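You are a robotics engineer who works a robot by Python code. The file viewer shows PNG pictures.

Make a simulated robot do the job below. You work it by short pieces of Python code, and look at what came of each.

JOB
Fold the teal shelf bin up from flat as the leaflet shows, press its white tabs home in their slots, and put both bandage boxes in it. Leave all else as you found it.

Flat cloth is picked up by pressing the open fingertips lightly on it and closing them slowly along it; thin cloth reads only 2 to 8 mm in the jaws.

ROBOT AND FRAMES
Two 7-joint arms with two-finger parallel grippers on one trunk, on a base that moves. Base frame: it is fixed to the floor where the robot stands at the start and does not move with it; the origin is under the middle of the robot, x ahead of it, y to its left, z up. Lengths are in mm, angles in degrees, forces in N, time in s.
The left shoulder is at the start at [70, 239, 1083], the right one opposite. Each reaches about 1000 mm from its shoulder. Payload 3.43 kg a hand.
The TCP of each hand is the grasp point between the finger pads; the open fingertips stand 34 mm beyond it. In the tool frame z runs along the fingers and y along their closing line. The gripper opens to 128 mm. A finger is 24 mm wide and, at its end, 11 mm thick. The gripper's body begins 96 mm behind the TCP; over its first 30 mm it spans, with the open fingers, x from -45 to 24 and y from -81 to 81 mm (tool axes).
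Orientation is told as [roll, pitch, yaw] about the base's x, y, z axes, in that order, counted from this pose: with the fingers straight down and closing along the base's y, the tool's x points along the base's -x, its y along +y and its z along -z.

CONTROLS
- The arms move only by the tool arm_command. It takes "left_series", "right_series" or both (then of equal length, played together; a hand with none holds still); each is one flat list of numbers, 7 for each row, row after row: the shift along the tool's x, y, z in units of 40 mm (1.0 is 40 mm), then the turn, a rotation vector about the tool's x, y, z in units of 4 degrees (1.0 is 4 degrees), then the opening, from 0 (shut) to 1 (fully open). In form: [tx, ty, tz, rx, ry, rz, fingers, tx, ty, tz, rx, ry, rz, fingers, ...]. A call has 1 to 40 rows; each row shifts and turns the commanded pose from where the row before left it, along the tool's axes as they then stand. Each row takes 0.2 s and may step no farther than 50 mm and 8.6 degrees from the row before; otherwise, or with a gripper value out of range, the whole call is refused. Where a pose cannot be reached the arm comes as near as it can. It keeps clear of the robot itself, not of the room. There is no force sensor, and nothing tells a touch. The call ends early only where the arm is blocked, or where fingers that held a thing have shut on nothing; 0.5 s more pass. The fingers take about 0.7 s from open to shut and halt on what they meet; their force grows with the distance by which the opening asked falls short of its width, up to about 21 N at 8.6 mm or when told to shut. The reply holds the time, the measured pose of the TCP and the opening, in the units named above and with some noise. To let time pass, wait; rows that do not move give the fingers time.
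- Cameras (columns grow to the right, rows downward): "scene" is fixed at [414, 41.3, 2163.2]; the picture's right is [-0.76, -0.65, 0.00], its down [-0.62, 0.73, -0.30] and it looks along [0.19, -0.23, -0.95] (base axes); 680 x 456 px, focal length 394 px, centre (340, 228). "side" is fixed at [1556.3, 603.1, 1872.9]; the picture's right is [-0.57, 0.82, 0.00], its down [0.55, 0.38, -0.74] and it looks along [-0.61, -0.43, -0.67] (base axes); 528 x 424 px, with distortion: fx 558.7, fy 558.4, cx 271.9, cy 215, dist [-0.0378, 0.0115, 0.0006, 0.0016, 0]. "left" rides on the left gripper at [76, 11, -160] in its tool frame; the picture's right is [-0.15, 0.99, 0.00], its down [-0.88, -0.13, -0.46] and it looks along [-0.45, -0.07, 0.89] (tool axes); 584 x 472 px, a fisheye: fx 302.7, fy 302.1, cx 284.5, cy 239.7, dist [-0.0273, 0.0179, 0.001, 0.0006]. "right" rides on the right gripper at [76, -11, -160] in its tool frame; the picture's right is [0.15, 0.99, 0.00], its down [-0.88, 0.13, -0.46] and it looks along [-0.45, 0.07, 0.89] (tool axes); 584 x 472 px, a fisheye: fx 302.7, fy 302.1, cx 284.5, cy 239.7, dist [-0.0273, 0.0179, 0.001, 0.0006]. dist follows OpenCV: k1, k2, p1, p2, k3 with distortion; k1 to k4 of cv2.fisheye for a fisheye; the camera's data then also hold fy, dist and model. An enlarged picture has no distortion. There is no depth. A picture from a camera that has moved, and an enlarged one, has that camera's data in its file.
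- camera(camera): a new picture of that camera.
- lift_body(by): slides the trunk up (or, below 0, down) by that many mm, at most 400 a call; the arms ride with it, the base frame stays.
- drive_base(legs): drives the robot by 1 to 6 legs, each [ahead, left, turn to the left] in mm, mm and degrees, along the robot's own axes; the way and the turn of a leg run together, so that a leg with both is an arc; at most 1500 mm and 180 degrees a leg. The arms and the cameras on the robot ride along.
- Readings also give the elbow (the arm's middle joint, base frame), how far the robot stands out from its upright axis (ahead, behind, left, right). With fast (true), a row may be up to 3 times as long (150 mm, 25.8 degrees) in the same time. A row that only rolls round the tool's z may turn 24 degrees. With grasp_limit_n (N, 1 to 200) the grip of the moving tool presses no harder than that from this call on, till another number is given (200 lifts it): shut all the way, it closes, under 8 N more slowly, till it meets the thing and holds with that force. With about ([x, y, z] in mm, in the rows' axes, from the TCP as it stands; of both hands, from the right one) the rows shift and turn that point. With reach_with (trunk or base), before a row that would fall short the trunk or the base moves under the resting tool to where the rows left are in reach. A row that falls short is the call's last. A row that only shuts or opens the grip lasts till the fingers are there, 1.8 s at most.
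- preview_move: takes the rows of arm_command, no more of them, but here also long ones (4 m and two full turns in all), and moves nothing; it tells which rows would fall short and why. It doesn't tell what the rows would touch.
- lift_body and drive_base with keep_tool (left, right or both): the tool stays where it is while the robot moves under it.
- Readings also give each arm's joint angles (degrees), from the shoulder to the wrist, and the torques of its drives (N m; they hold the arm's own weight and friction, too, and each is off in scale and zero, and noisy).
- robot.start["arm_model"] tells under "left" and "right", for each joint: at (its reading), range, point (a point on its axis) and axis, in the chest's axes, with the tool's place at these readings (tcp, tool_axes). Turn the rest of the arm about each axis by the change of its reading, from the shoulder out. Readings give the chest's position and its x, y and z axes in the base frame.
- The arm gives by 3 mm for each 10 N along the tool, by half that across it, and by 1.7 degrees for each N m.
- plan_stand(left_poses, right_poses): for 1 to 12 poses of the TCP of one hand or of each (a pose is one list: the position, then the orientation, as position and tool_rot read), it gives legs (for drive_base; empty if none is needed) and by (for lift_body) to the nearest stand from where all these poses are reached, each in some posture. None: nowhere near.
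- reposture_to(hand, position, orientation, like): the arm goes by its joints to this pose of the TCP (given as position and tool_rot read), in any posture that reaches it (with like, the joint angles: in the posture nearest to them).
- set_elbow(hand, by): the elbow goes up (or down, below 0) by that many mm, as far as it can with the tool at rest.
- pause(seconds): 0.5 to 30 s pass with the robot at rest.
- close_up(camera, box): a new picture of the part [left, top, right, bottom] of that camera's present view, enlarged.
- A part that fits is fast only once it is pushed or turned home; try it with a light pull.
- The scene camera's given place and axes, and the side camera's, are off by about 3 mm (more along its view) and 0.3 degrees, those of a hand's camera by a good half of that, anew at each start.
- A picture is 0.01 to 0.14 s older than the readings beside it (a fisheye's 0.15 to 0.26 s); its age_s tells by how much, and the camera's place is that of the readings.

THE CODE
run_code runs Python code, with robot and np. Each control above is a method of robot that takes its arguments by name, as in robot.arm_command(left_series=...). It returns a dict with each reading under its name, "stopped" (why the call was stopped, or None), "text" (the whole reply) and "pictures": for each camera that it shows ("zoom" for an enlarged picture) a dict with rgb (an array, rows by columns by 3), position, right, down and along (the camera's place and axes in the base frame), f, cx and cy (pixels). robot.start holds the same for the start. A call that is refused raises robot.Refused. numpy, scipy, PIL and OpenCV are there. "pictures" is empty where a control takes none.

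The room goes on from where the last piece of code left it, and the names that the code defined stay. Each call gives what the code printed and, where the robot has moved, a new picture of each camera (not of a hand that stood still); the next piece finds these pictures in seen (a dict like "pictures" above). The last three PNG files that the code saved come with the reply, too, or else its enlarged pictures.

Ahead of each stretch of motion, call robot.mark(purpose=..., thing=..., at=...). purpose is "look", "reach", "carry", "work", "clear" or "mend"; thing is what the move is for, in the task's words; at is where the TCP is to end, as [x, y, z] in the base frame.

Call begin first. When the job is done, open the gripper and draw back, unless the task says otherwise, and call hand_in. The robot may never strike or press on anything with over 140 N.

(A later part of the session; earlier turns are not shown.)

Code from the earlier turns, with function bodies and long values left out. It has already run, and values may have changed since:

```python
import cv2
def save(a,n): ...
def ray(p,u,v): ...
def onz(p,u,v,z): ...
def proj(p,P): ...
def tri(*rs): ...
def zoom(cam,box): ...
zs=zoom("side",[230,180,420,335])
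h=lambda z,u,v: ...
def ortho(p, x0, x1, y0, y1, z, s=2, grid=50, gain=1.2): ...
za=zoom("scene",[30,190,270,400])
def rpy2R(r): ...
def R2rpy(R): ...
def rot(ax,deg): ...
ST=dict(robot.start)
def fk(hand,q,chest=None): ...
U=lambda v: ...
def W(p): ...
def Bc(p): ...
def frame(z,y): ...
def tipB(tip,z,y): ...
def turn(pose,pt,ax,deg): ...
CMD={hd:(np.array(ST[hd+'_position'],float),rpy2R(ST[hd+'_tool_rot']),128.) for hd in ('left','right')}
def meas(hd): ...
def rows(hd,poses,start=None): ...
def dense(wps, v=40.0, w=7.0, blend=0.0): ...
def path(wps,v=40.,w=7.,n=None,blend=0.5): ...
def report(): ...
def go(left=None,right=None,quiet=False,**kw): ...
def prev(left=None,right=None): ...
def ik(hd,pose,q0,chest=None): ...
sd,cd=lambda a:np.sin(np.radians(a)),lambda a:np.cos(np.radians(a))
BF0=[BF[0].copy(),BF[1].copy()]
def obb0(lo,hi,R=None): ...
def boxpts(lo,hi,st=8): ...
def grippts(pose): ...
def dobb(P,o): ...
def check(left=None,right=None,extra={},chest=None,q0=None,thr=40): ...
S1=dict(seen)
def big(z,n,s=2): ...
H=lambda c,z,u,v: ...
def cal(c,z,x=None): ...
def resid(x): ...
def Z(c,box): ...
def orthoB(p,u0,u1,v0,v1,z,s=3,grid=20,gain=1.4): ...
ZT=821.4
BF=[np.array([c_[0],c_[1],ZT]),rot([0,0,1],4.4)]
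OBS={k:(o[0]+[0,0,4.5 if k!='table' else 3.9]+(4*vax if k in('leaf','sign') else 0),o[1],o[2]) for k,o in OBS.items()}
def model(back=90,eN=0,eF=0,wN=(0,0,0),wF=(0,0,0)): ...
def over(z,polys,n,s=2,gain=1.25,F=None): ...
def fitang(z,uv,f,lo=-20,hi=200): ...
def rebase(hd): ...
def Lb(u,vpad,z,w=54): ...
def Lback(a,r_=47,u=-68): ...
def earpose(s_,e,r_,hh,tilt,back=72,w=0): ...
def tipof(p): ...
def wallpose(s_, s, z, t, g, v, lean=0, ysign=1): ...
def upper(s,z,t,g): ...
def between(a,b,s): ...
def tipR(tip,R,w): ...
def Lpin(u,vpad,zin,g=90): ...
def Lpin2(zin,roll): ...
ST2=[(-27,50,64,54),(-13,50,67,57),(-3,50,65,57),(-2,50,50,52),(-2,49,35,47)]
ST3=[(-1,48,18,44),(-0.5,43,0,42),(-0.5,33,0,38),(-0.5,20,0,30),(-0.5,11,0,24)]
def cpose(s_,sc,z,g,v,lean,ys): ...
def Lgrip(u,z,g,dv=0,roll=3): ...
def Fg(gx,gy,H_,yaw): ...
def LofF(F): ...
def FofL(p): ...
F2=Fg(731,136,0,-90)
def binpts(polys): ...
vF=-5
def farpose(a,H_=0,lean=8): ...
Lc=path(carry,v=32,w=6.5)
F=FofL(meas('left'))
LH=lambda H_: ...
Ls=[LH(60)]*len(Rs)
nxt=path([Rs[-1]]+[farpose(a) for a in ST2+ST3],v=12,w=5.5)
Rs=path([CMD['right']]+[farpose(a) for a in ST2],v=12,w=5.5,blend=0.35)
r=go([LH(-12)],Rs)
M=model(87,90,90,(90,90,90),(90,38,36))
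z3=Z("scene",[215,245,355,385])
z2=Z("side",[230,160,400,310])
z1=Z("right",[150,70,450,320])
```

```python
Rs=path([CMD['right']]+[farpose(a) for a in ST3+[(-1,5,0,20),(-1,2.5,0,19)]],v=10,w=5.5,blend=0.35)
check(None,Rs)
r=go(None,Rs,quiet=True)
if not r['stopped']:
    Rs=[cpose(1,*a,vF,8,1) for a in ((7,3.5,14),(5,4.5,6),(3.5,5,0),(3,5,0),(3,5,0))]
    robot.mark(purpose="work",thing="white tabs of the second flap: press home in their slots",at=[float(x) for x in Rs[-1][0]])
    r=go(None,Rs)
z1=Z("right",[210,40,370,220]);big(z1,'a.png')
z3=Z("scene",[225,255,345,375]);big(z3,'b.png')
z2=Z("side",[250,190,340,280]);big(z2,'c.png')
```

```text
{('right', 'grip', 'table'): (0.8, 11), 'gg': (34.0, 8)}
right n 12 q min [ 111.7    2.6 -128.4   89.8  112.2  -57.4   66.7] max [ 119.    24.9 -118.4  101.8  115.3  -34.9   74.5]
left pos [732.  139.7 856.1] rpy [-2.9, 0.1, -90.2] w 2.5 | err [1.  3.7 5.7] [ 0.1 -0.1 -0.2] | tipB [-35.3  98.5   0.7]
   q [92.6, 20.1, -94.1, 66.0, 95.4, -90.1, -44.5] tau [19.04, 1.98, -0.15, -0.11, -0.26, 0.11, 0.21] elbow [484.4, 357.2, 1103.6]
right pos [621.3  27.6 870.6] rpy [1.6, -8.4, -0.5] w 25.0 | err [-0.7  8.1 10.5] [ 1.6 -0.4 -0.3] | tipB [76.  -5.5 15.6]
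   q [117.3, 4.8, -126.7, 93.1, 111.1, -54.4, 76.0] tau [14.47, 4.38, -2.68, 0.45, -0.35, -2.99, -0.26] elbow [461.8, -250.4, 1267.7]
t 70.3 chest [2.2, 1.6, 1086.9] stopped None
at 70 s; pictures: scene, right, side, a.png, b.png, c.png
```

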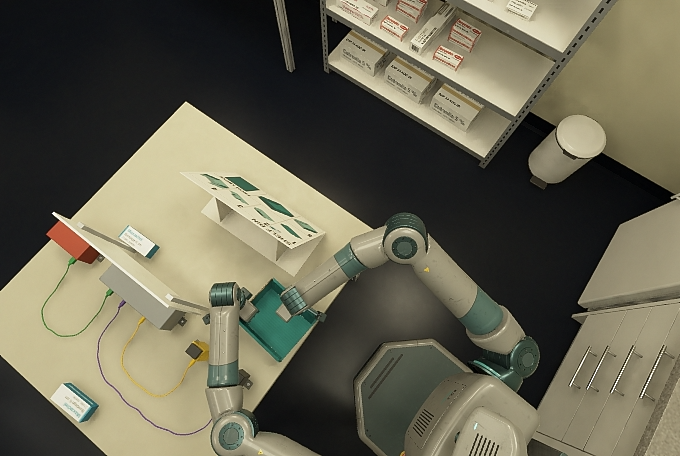

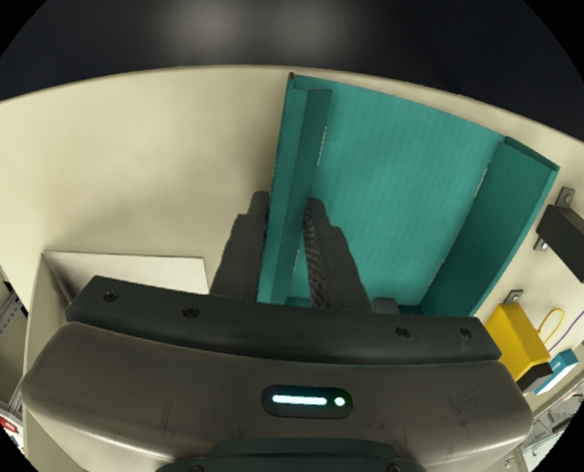

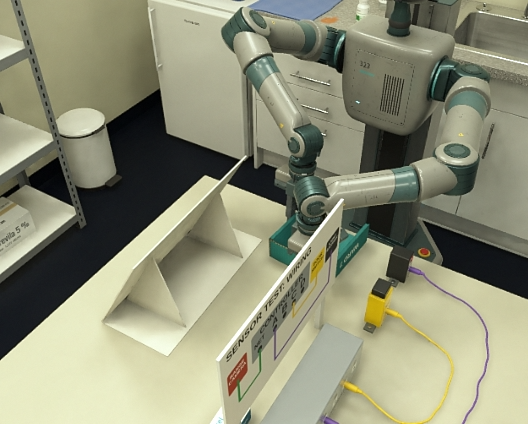

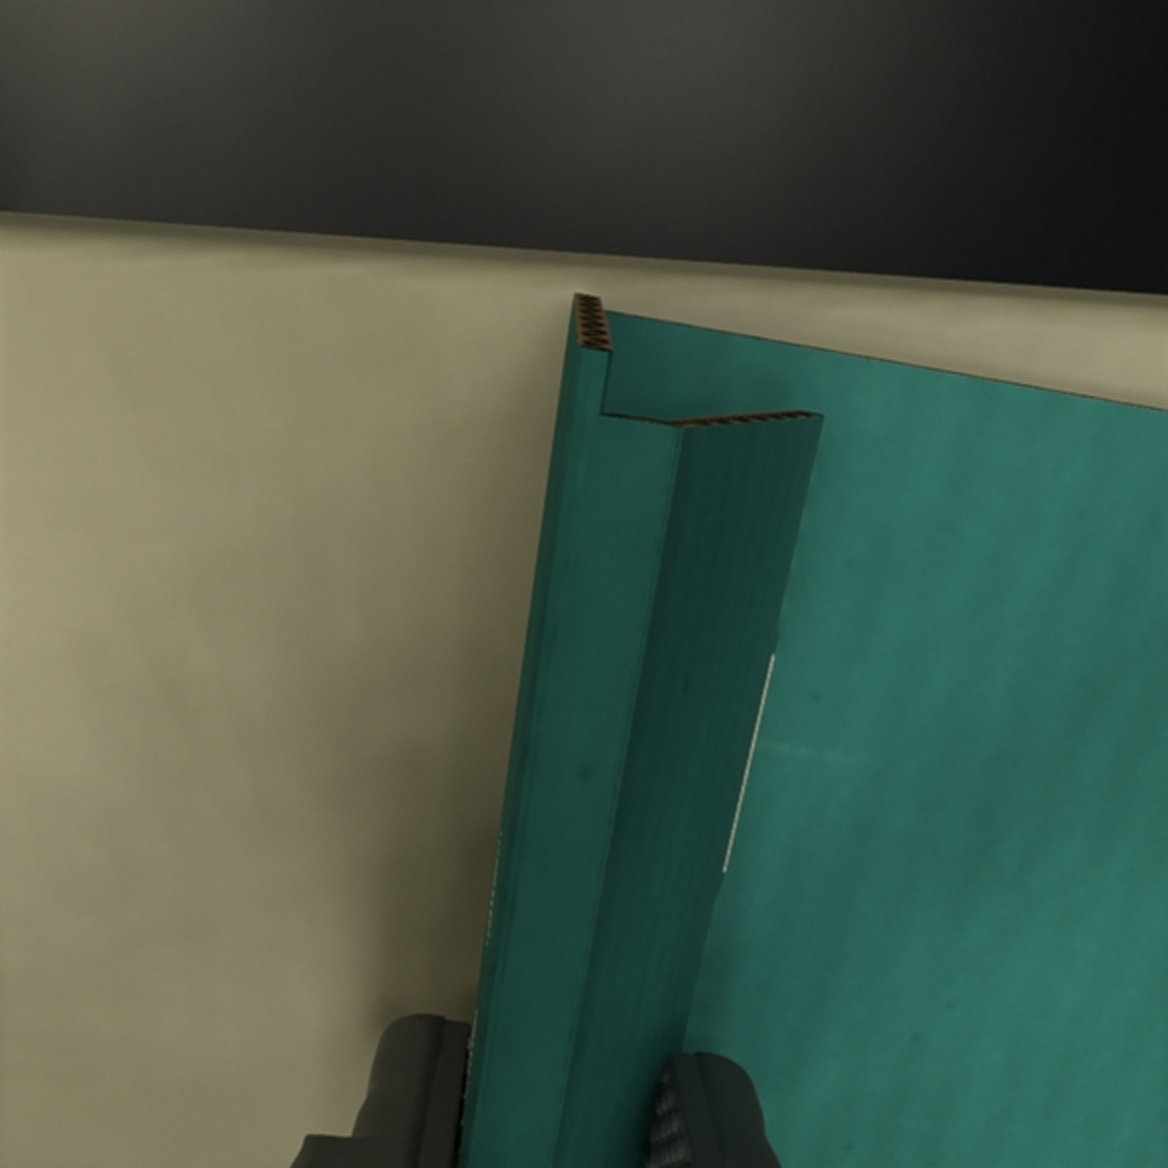

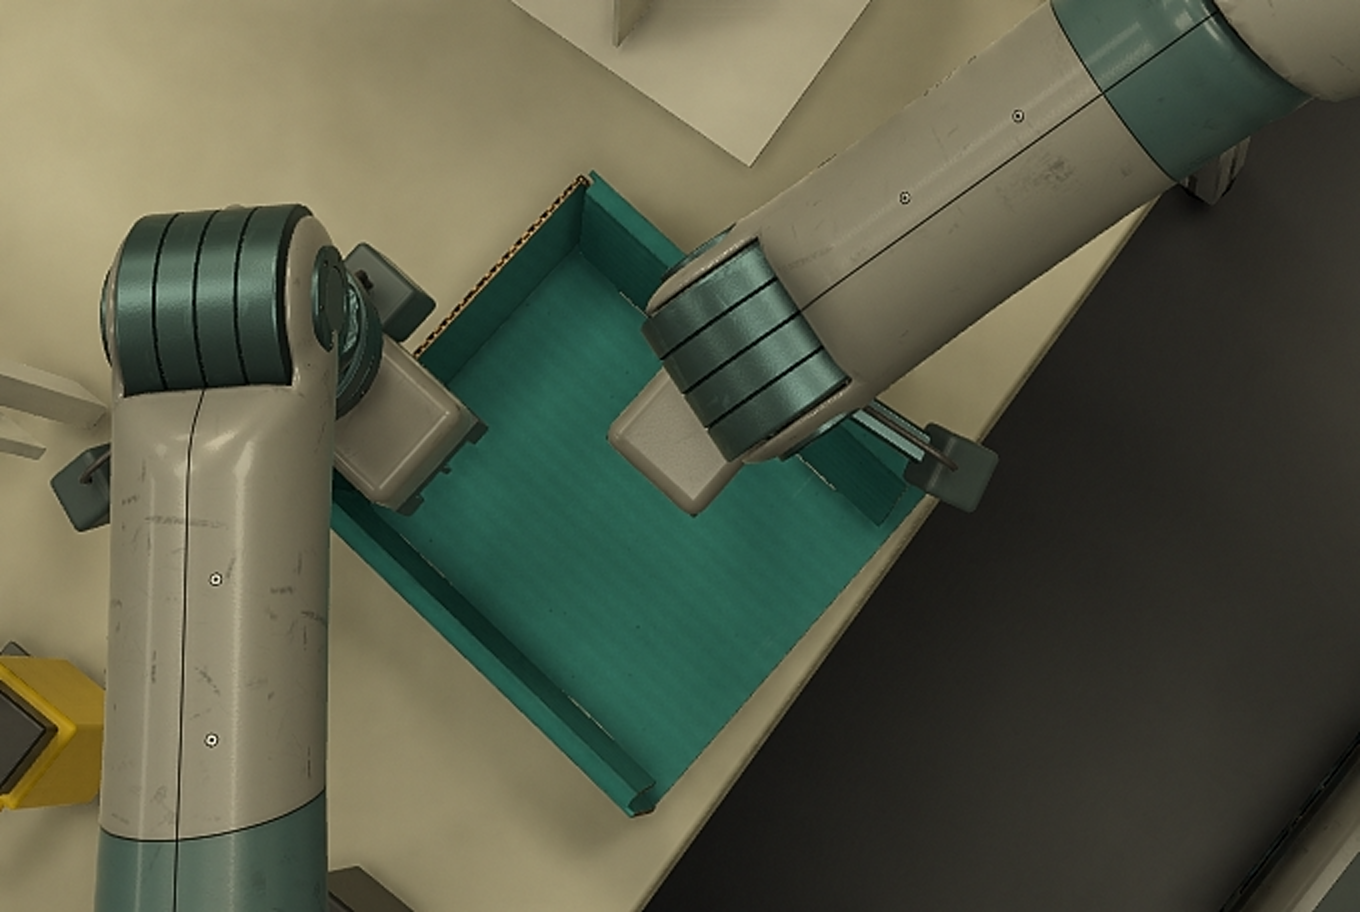

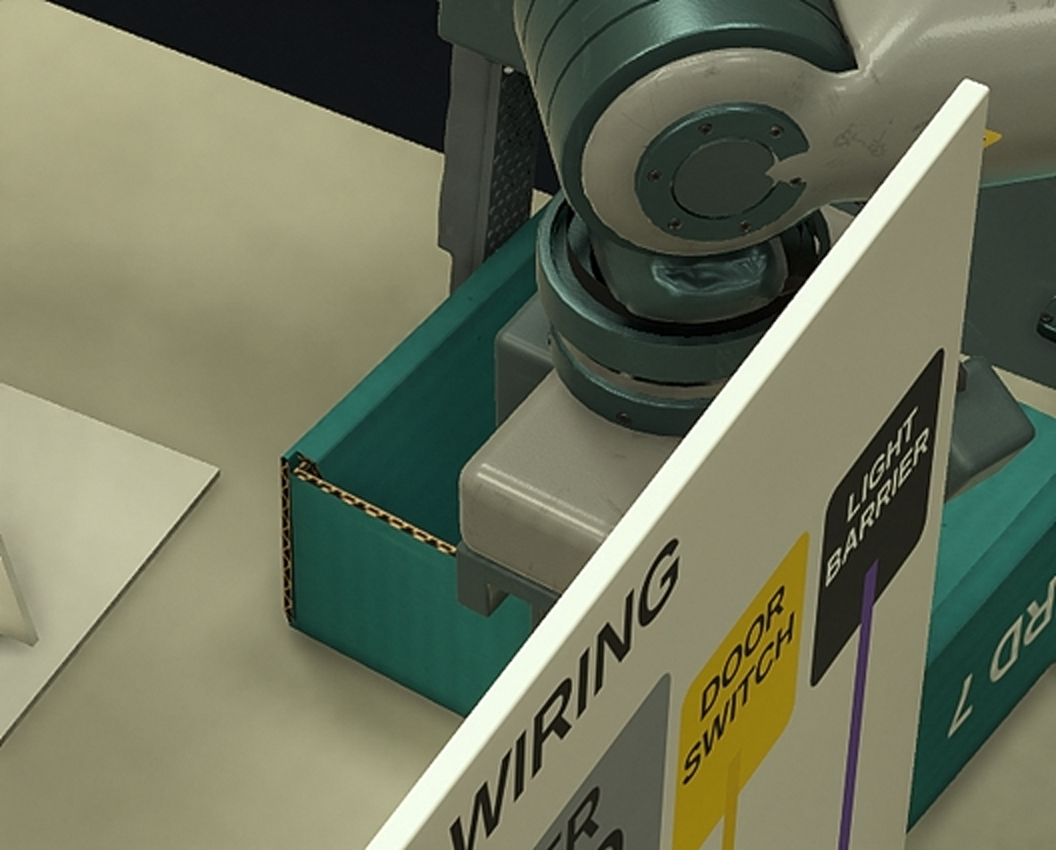

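```python
Rs=[cpose(1,*a,vF,8,1) for a in ((5,9,0),(5,13,0),(4,16,0),(3,17,0),(3,17,0))]
r=go(None,Rs)
z1=Z("right",[210,40,370,220]);big(z1,'a.png')
```

```text
left pos [731.1 138.4 857.3] rpy [-3.2, 0.0, -90.3] w 2.5 | err [0.1 2.4 6.9] [ 0.   0.2 -0.3] | tipB [-33.9  97.4   2. ]
   q [92.6, 20.2, -94.0, 66.0, 95.6, -90.3, -44.6] tau [19.98, 0.17, 0.8, -0.16, -0.76, 0.74, 0.17] elbow [485.1, 355.9, 1103.5]
right pos [622.5  18.7 874.1] rpy [0.3, -7.9, -0.4] w 9.1 | err [ 0.5 -0.8  2. ] [ 0.3  0.1 -0.4] | tipB [85.7 -4.6 19. ]
   q [117.6, 5.0, -126.5, 93.1, 111.3, -56.2, 75.5] tau [22.93, 0.52, 8.16, -4.01, -0.18, 0.79, -0.09] elbow [462.5, -250.0, 1270.1]
t 73.2 chest [3.2, -0.1, 1087.7] stopped None
at 73 s; pictures: scene, right, side, a.png
```

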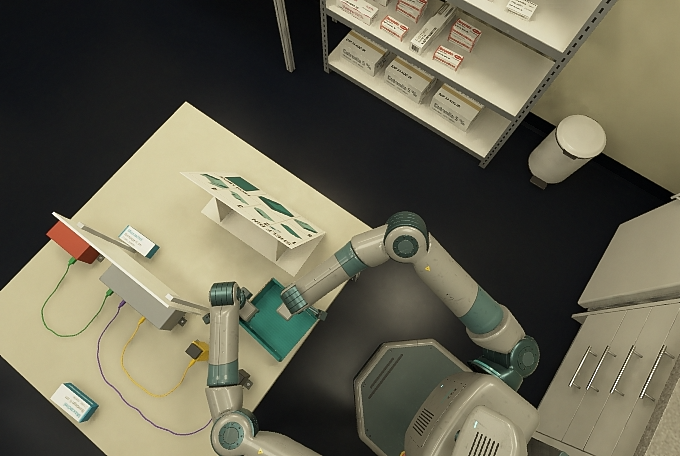

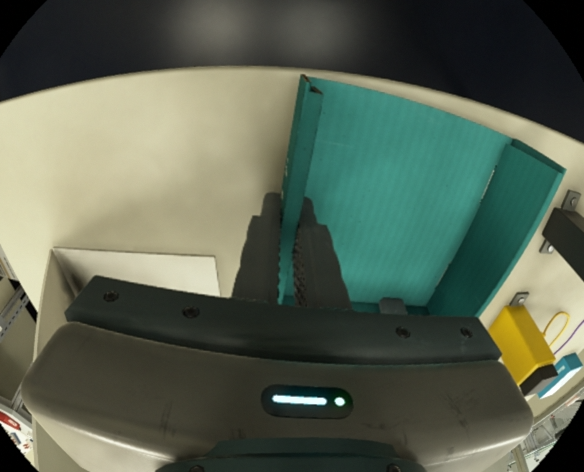

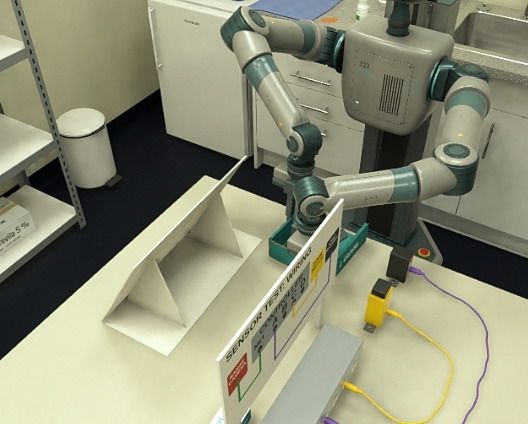

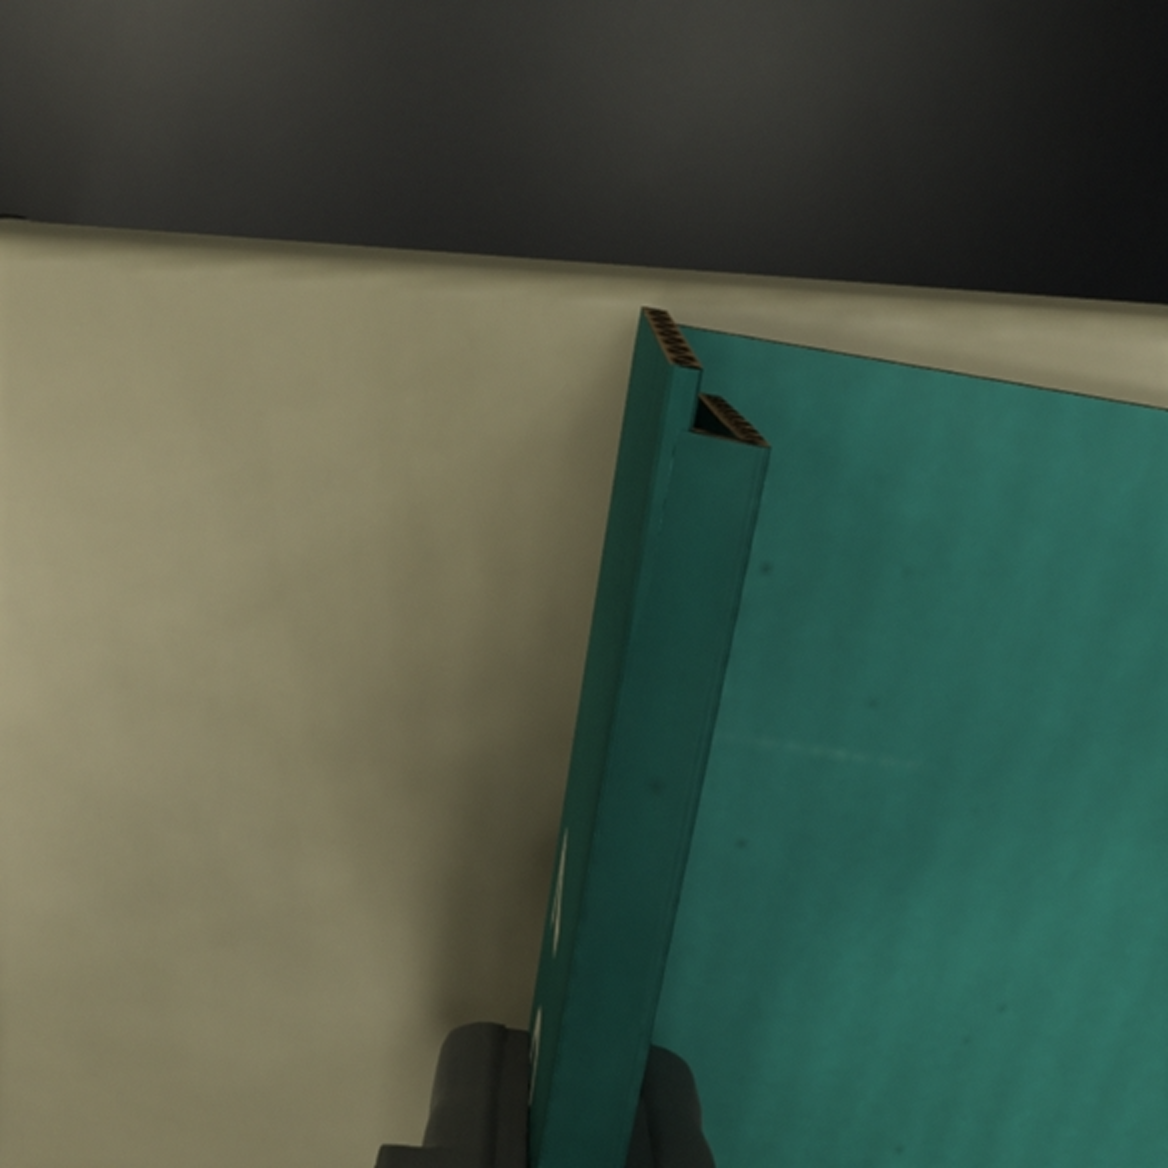

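```python
Rs=[cpose(1,*a,vF,8,1) for a in ((3.5,14,0),(3.5,13,0),(3.5,17,0),(3.5,20.5,0),(3.5,18,0),(3.5,18,20),(3.5,21,36),(3.5,26,42))]
r=go(None,Rs)
z1=Z("right",[210,40,370,220]);big(z1,'a.png')
z3=Z("scene",[235,265,335,365]);big(z3,'b.png')
z2=Z("side",[250,190,340,280]);big(z2,'c.png')
```

```text
left pos [731.  138.5 857.3] rpy [-3.0, 0.0, -90.3] w 2.5 | err [0.  2.5 6.9] [ 0.  -0.  -0.3] | tipB [-34.   97.5   1.9]
   q [92.5, 20.2, -94.1, 66.2, 95.5, -90.1, -44.5] tau [19.22, 0.91, 0.16, -0.41, -0.47, 0.66, 0.07] elbow [485.1, 355.9, 1103.5]
right pos [621.7  22.  882.6] rpy [0.2, -8.1, -0.2] w 41.7 | err [-0.3  2.   1.5] [ 0.2 -0.1 -0.2] | tipB [82.4 -5.3 27.5]
   q [118.5, 4.9, -126.5, 93.1, 112.3, -56.3, 74.8] tau [24.25, 2.86, 8.38, -4.62, -0.28, 0.0, -0.13] elbow [453.4, -251.6, 1277.3]
t 75.6 chest [2.9, -0.3, 1087.6] stopped None
at 76 s; pictures: scene, right, side, a.png, b.png, c.png
```

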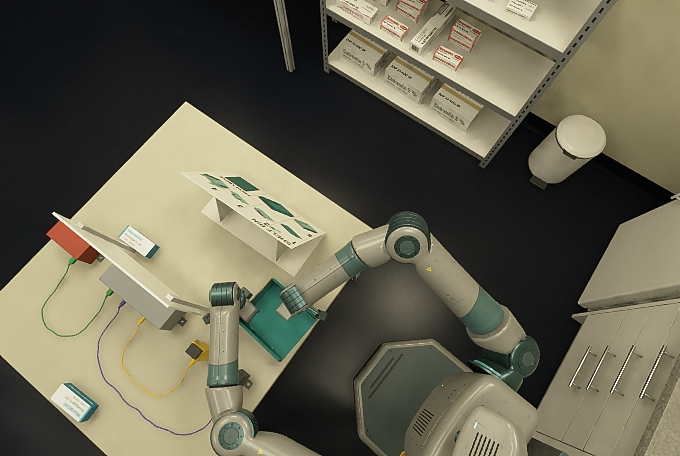

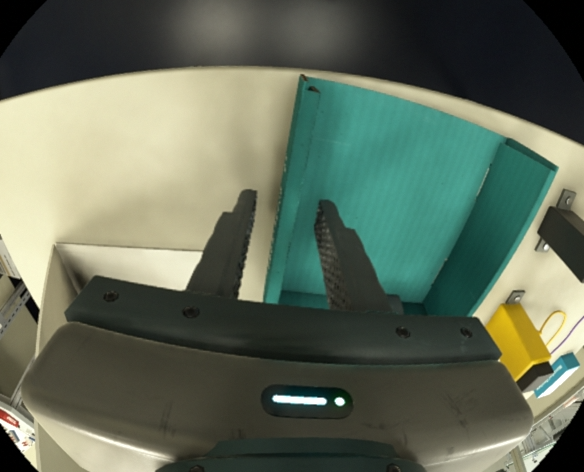

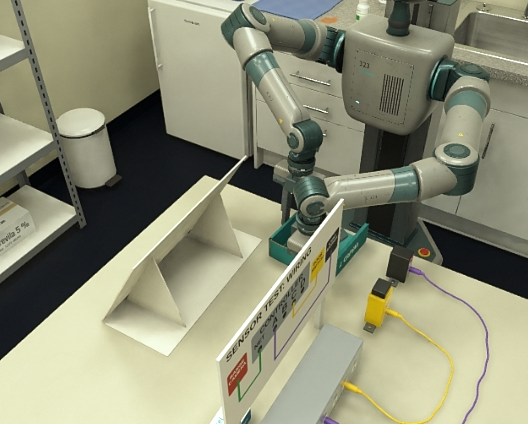

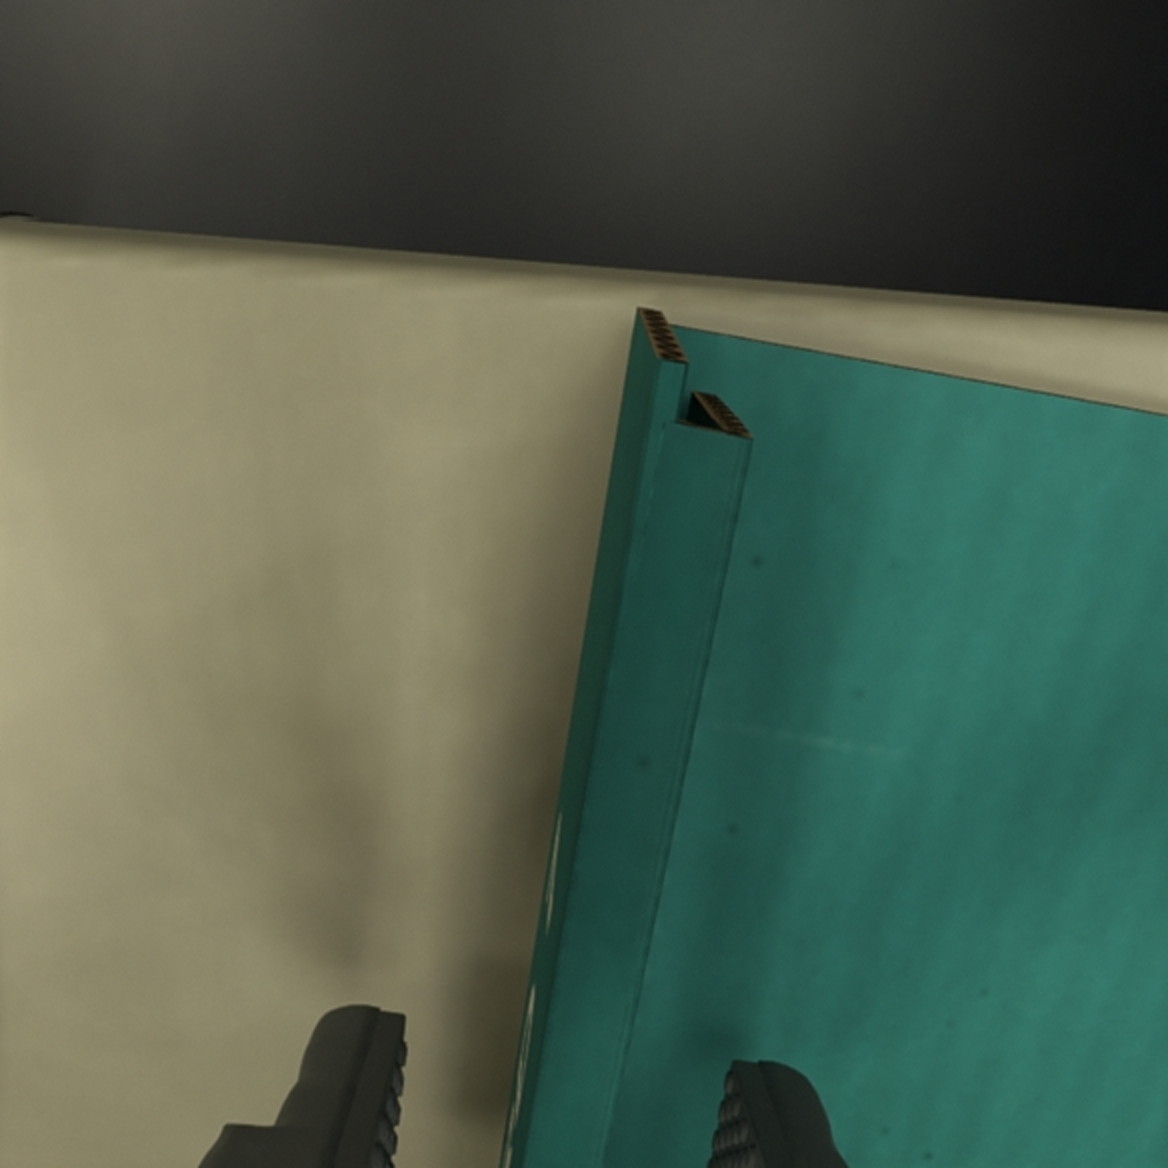

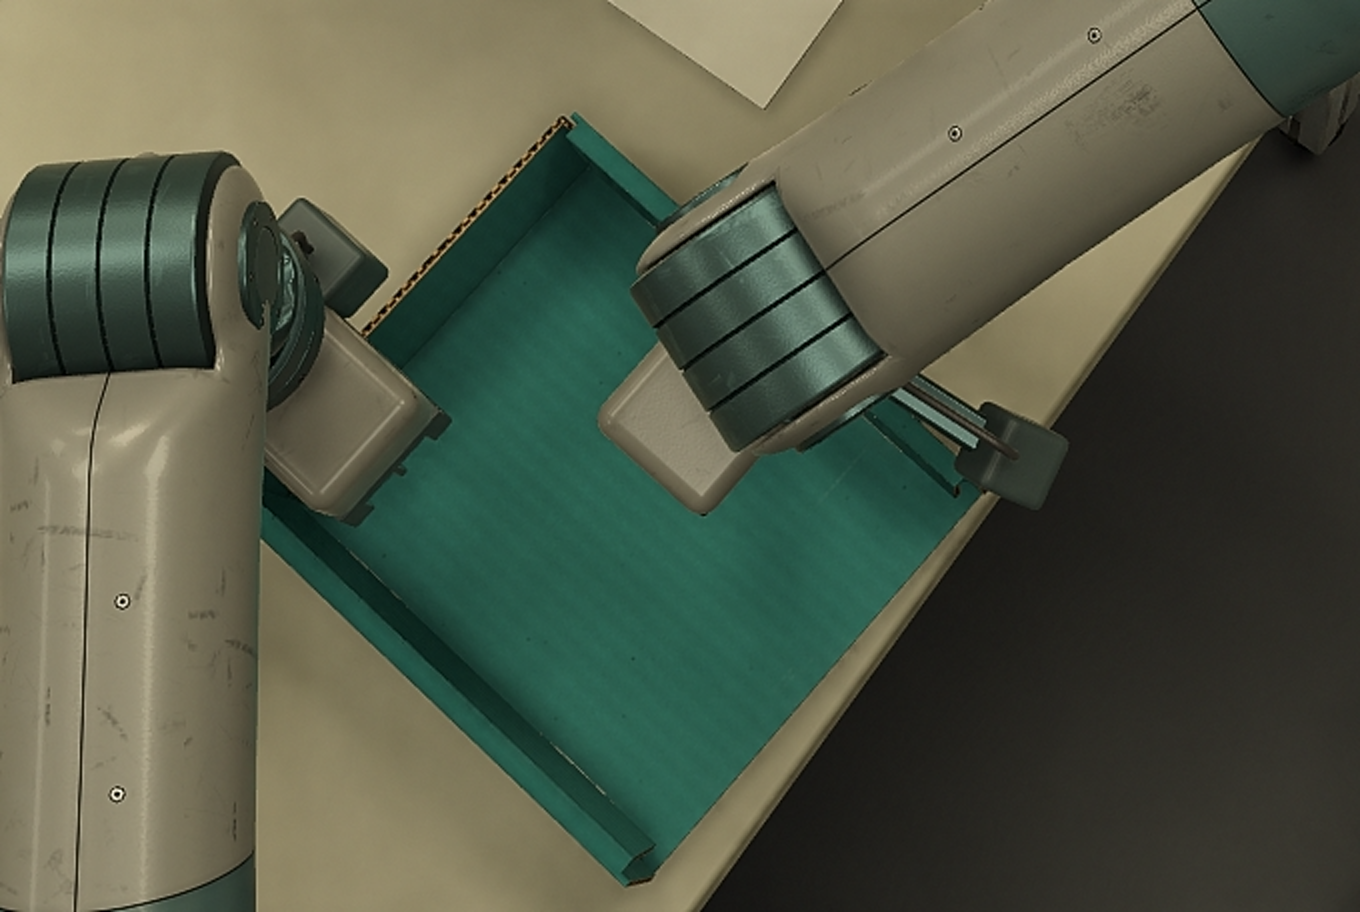

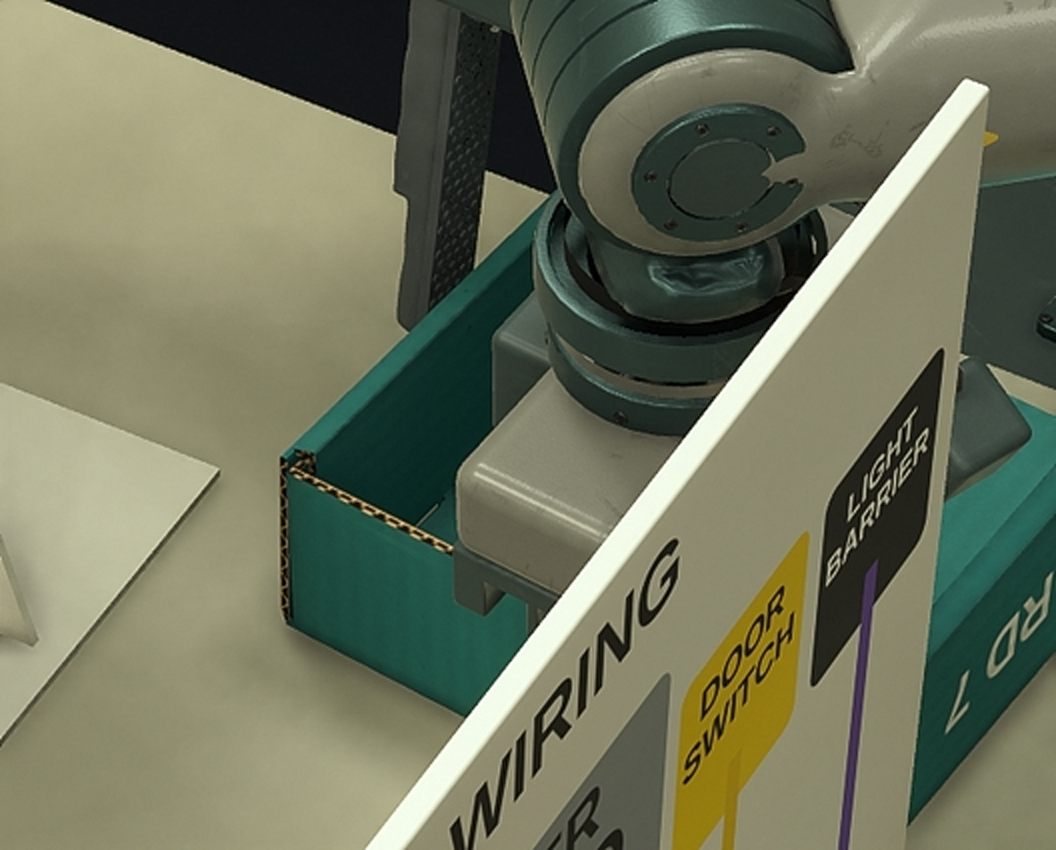

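```python
z1=Z("right",[420,125,560,300]);big(z1,'a.png')
zb1=Z("scene",[100,210,190,270]); zb2=Z("scene",[30,372,120,432])
BX={}
for n,z,bot,top in (('b1',zb1,[(453,282),(379,372)],[(416,261),(339,352),(137,204),(215,115)]),('b2',zb2,[(523,256),(441,368),(307,81)],[(466,268),(379,386),(152,202),(245,89)])):
    print(n,[onz(z,*q,ZT) for q in bot]);T=np.array([onz(z,*q,ZT+39) for q in top]);print(T)
    d=(T[2]+T[3]-T[0]-T[1])/2;BX[n]=(T.mean(0)-[0,0,19.5],np.degrees(np.arctan2(d[1],d[0])));print(BX[n],np.linalg.norm(d),np.linalg.norm(T[0]-T[1]))
B0=lambda p:(np.array(p)-BF0[0])@BF0[1]
print('b1 in B0',B0(BX['b1'][0]),'post2',onz(zb1,263,331,ZT),B0(onz(zb1,263,331,ZT)),B0(onz(zb1,279,313,ZT)))
zac=cal('scene',za)
print('post1 base',[B0(onz(zac,u/2,v/2,ZT)) for u,v in ((910,515),(901,527))])
print('post tops',[B0(onz(zac,u/2,v/2,1180)) for u,v in ((751,468),(739,481),(719,464),(731,450),(364,154),(353,167),(333,151),(345,138))])
zsd=Z("side",[170,340,290,424]);big(zsd,'b.png')
a=S1['right']['rgb'][200:340,0:230];save(cv2.resize(a[::-1,::-1],None,fx=5,fy=5,interpolation=cv2.INTER_CUBIC),'c.png')
zsc=cal('side',zs);print('sign bottom',tri(h(zac,871,543),h(zsc,580,560)))
```

```text
b1 [array([1121.3,  194.5,  821.4]), array([1115.2,  245.6,  821.4])]
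[[1121.   194.4  860.4]
 [1115.5  245.2  860.4]
 [1238.3  259.   860.4]
 [1243.9  207.8  860.4]]
(array([1179.7,  226.6,  840.9]), np.float64(6.309615327531072)) 123.6464506506226 51.14738295280898
b2 [array([881.2, 664.3, 821.4]), array([873.6, 713.5, 821.4]), array([1004.1,  679.8,  821.4])]
[[ 881.6  664.1  860.4]
 [ 874.   714.3  860.4]
 [ 998.1  731.1  860.4]
 [1003.9  679.8  860.4]]
(array([939.4, 697.3, 840.9]), np.float64(7.509087042388549)) 124.2588667895344 50.822418567991974
b1 in B0 [533.1  80.   23.4] post2 [1170.9  267.5  821.4] [527.7 121.5   3.9] [527.7 110.9   3.9]
post1 base [array([189. , 110.7,   3.9]), array([188.6, 121.7,   3.9])]
post tops [array([164.8, 103.2, 362.5]), array([165.3, 112.7, 362.5]), array([181.2, 112.3, 362.5]), array([181.2, 102.4, 362.5]), array([484.4, 101.5, 362.5]), array([483.7, 111.2, 362.5]), array([501. , 111.2, 362.5]), array([501.3, 101.2, 362.5])]
sign bottom (array([803.5, 244.9, 940.9]), [0.5, 0.5])
at 76 s; pictures: a.png, b.png, c.png
```

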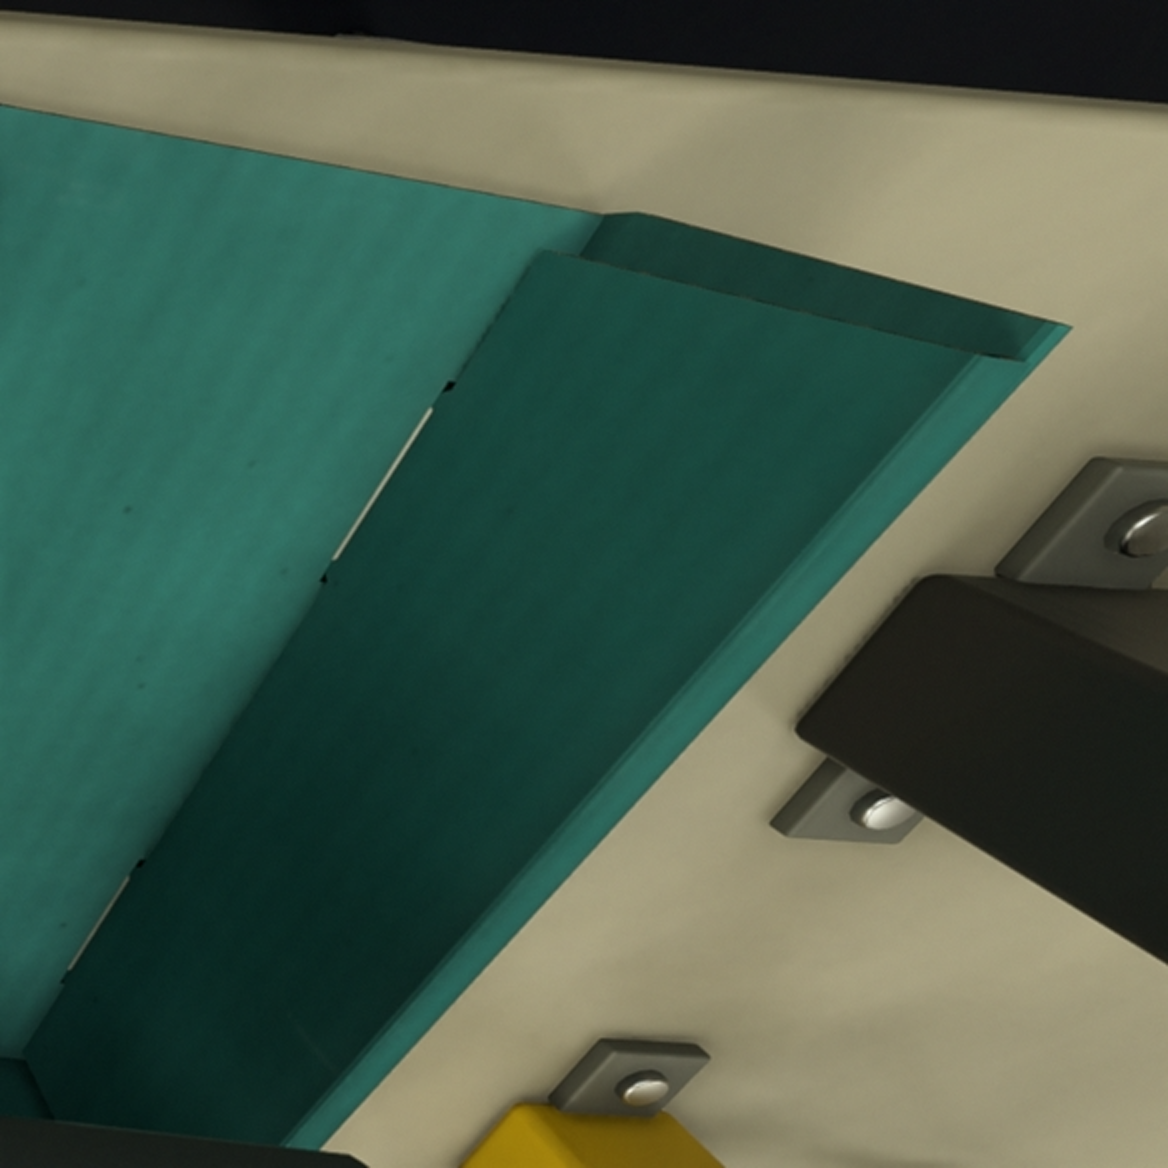

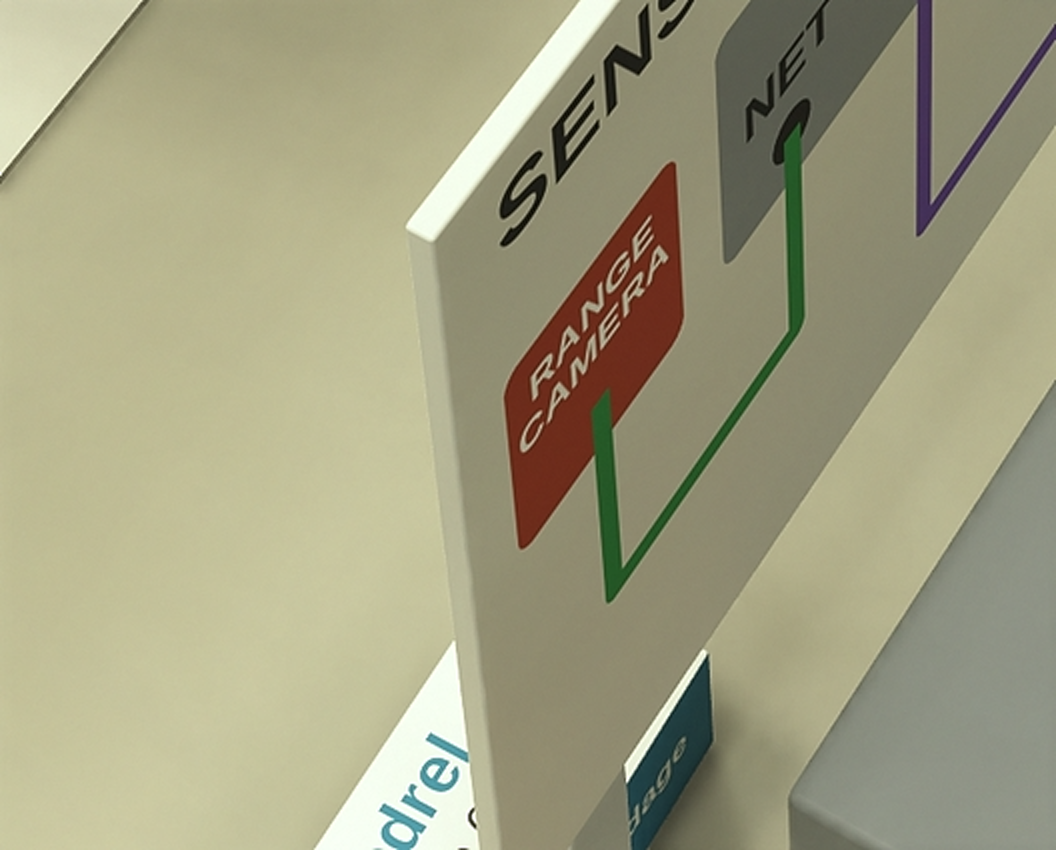

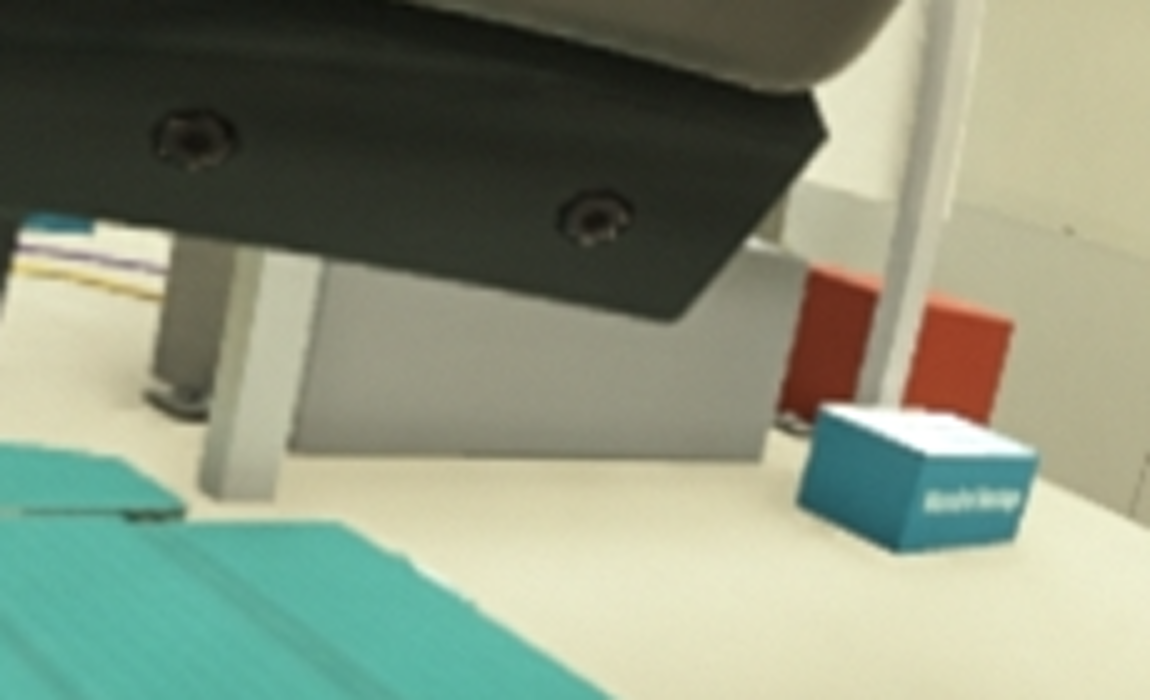

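```python
OBS['sign']=obb0([159,121,122],[578,127,364]);OBS['post']=obb0([188,110,0],[205,122,345]);OBS['post2']=obb0([527,110.5,0],[545,122,345]);OBS['red']=obb0([560,170,0],[700,260,110])
W0=lambda p:BF0[0]+BF0[1]@np.array(p,float)+[0,0,3.9]
def gR(yaw,pitch):  # fingers point along yaw, pitch below level; closing level
    return rot([0,0,1],yaw)@frame([cd(pitch),0,-sd(pitch)],[0,1,0])
def tipW(t,R,w): return (np.array(t,float)-34*R[:,2],R,w)
def boxobb(c,yaw): return (np.array(c,float),rot([0,0,1],yaw),np.array([62,25.5,19.5]))
PSI=28;PIT=60;Rg1=gR(4.57+PSI,PIT)
def hook(u,v,z,g):  # (u,v): left pad's tip centre in the table frame
    return tipW(W0([u,v,z])-Rg1[:,1]*g/2,Rg1,g)
H1=hook(500,121,13,100)
G=B0(grippts(H1));m=(G[:,2]<44)&(G[:,1]>90);print('left finger',G[m].min(0),G[m].max(0));m=(G[:,2]<44)&(G[:,1]<90);print('right finger',G[m].min(0),G[m].max(0))
DR=np.array([290,220,220.])
ch=(np.array([4,0,1083.])+DR,np.eye(3))
Rride=tipW([600,-135,1125],gR(15,72),80);Lride=tipW([620,450,1000],gR(7.5,90),85)
up=lambda p,d:(p[0]+np.array(d,float),p[1],p[2])
Lopen=(*LH(0)[:2],36)
L1=path([up(Lopen,[0,0,220]),tipW([670,240,1040],between(Lopen[1],Lride[1],0.3),60),Lride]);R1=path([up(CMD['right'],[0,0,220]),Rride],n=len(L1))
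q=check(L1,R1,chest=(np.array([4,0,1303.]),np.eye(3)))
for s_ in np.linspace(0.1,1,7):
    d=np.array([290,220,0])*s_;check([up(Lride,d)],[up(Rride,d)],chest=(np.array([4,0,1303.])+d,np.eye(3)),q0=q,thr=60)
d=[290,220,0]
R2=path([up(Rride,d),hook(450,95,120,100),hook(490,116,55,100),H1])
Lg2=tipW([*BX['b2'][0][:2],ZT+9],gR(BX['b2'][1],90),85)
L2=path([up(Lride,d),up(Lg2,[0,0,70]),Lg2])
print('grasp');q2=check(L2,R2,chest=ch,q0=q,extra={'b1':boxobb(*BX['b1']),'b2':boxobb(*BX['b2'])})
Rpl=tipW([600,75,ZT+16],gR(90,PIT),51);Lpl=tipW([676,105,ZT+12],gR(90,90),51)
print('place L');check(path([Lg2,up(Lg2,[-20,-10,150]),tipW([690,400,ZT+170],gR(60,90),51),up(Lpl,[0,0,130]),Lpl]),[hook(400,60,120,51)],chest=ch,q0=q2)
print('place R');check([tipW([700,480,1020],gR(60,90),60)],path([hook(480,60,100,51),tipW([760,85,ZT+130],gR(60,PIT),51),up(Rpl,[0,0,100]),Rpl]),chest=ch,q0=q2)
```

```text
left finger [469.  107.3  10.9] [509.2 135.6  43.6]
right finger [521.1   9.3  10.9] [561.3  37.6  43.6]
{('left', 'grip', 'sign'): (35.5, 2), 'gg': (39.1, 0)}
left n 16 q min [ 91.7  20.5 -98.2  66.3  91.  -90.6 -43.2] max [ 93.4  59.5 -93.9  90.6  96.  -83.4  37.9]
right n 16 q min [ 118.2    4.8 -132.    92.2   98.   -57.    63.6] max [ 130.4   28.1 -126.3  116.6  112.9  -49.9   73.8]
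{}
left n 1 q min [ 91.7  59.5 -98.2  90.   91.  -83.4  37.9] max [ 91.7  59.5 -98.2  90.   91.  -83.4  37.9]
right n 1 q min [ 130.4   28.1 -132.   116.6   98.   -49.9   63.6] max [ 130.4   28.1 -132.   116.6   98.   -49.9   63.6]
{('right', 'grip', 'leaf'): (56.4, 0)}
left n 1 q min [ 91.7  59.5 -98.2  90.   91.  -83.4  37.9] max [ 91.7  59.5 -98.2  90.   91.  -83.4  37.9]
right n 1 q min [ 130.4   28.1 -132.   116.6   98.   -49.9   63.6] max [ 130.4   28.1 -132.   116.6   98.   -49.9   63.6]
{('right', 'grip', 'leaf'): (37.0, 0)}
left n 1 q min [ 91.7  59.5 -98.2  90.   91.  -83.4  37.9] max [ 91.7  59.5 -98.2  90.   91.  -83.4  37.9]
right n 1 q min [ 130.4   28.1 -132.   116.6   98.   -49.9   63.6] max [ 130.4   28.1 -132.   116.6   98.   -49.9   63.6]
{('right', 'grip', 'leaf'): (35.3, 0)}
left n 1 q min [ 91.7  59.5 -98.2  90.   91.  -83.4  37.9] max [ 91.7  59.5 -98.2  90.   91.  -83.4  37.9]
right n 1 q min [ 130.4   28.1 -132.   116.6   98.   -49.9   63.6] max [ 130.4   28.1 -132.   116.6   98.   -49.9   63.6]
{('right', 'grip', 'leaf'): (48.4, 0)}
left n 1 q min [ 91.7  59.5 -98.2  90.   91.  -83.4  37.9] max [ 91.7  59.5 -98.2  90.   91.  -83.4  37.9]
right n 1 q min [ 130.4   28.1 -132.   116.6   98.   -49.9   63.6] max [ 130.4   28.1 -132.   116.6   98.   -49.9   63.6]
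{}
left n 1 q min [ 91.7  59.5 -98.2  90.   91.  -83.4  37.9] max [ 91.7  59.5 -98.2  90.   91.  -83.4  37.9]
right n 1 q min [ 130.4   28.1 -132.   116.6   98.   -49.9   63.6] max [ 130.4   28.1 -132.   116.6   98.   -49.9   63.6]
{}
left n 1 q min [ 91.7  59.5 -98.2  90.   91.  -83.4  37.9] max [ 91.7  59.5 -98.2  90.   91.  -83.4  37.9]
right n 1 q min [ 130.4   28.1 -132.   116.6   98.   -49.9   63.6] max [ 130.4   28.1 -132.   116.6   98.   -49.9   63.6]
grasp
{('left', 'grip', 'table'): (9.0, 6), ('left', 'grip', 'b2'): (17.0, 12), ('right', 'grip', 'table'): (7.0, 12), ('right', 'grip', 'sign'): (2.3, 12), ('right', 'grip', 'post2'): (18.2, 12), ('right', 'grip', 'ctrl'): (29.4, 12), ('right', 'grip', 'b1'): (3.6, 12)}
left n 7 q min [  76.5   52.2 -101.    72.1   88.7  -82.9   28.4] max [ 91.2  59.3 -98.3  89.5  90.9 -67.1  37.5]
right n 13 q min [  77.2   -0.7 -132.3   31.1   90.   -49.4   -1.8] max [ 129.6   27.7 -116.   115.9  106.9  -33.    63.4]
place L
{('left', 'grip', 'table'): (12.0, 25), ('left', 'arm', 'black'): (33.1, 25), ('left', 'arm', 'sign'): (29.3, 20), ('left', 'IK'): (np.float64(-0.04752995507794493), 25)}
left n 26 q min [  36.6   -1.3 -101.    73.    38.3 -115.    28.8] max [ 90.8  61.  -65.1 138.3  90.3 -67.7 172. ]
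right n 1 q min [ 102.6   15.  -134.6   84.1   83.6  -26.7   46. ] max [ 102.6   15.  -134.6   84.1   83.6  -26.7   46. ]
place R
{('right', 'grip', 'table'): (10.0, 18), ('right', 'grip', 'leaf'): (0.5, 10), ('right', 'arm', 'leaf'): (34.6, 15), ('right', 'IK'): (np.float64(-0.05853317440712557), 15)}
left n 1 q min [ 92.1  58.3 -95.7 138.8  88.  -86.6 140.5] max [ 92.1  58.3 -95.7 138.8  88.  -86.6 140.5]
right n 19 q min [  63.1   12.1 -147.    62.2   41.   -47.1   -6.5] max [ 108.9   62.8 -109.   144.    99.3  -24.2   51.8]
at 76 s; pictures: none, as the robot has not moved
```

```python
robot.mark(purpose="clear",thing="teal shelf bin",at=[float(x) for x in up(Lopen,[0,0,220])[0]])
r=go([LH(-6),(*LH(-2)[:2],18),Lopen,up(Lopen,[1,0,5])],quiet=True)
before={hd:meas(hd) for hd in CMD}
r=robot.lift_body(by=220);ST.update(r);print(r['stopped'])
for hd in CMD: CMD[hd]=up(CMD[hd],[0,0,220])
report()
z3=Z("scene",[225,255,345,375]);big(z3,'b.png')
z2=Z("side",[250,190,390,300]);big(z2,'c.png')
z1=Z("right",[240,90,480,310]);big(z1,'a.png')
```

```text
None
left pos [ 731.5  140.  1083.5] rpy [-3.0, -0.1, -89.7] w 36.0 | err [-0.5  4.  -3.9] [-0.1 -0.   0.3] | tipB [-35.4  98.  228.1]
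   q [93.3, 20.5, -93.9, 66.9, 95.9, -90.6, -43.5] tau [32.03, 0.93, 5.36, -0.37, -0.1, 0.08, 0.03] elbow [481.8, 360.0, 1328.1]
right pos [ 621.9   21.  1099.5] rpy [0.2, -8.0, -0.2] w 41.7 | err [-0.1  1.  -1.6] [ 0.2 -0.  -0.2] | tipB [ 83.4  -5.1 244.4]
   q [118.7, 5.0, -126.5, 93.5, 112.2, -56.2, 75.1] tau [23.59, 3.78, 7.84, -3.3, -0.27, 0.07, 0.02] elbow [455.0, -249.2, 1496.6]
t 80.7 chest [5.7, 2.1, 1306.3] stopped None
at 81 s; pictures: scene, right, left, side, b.png, c.png, a.png
```

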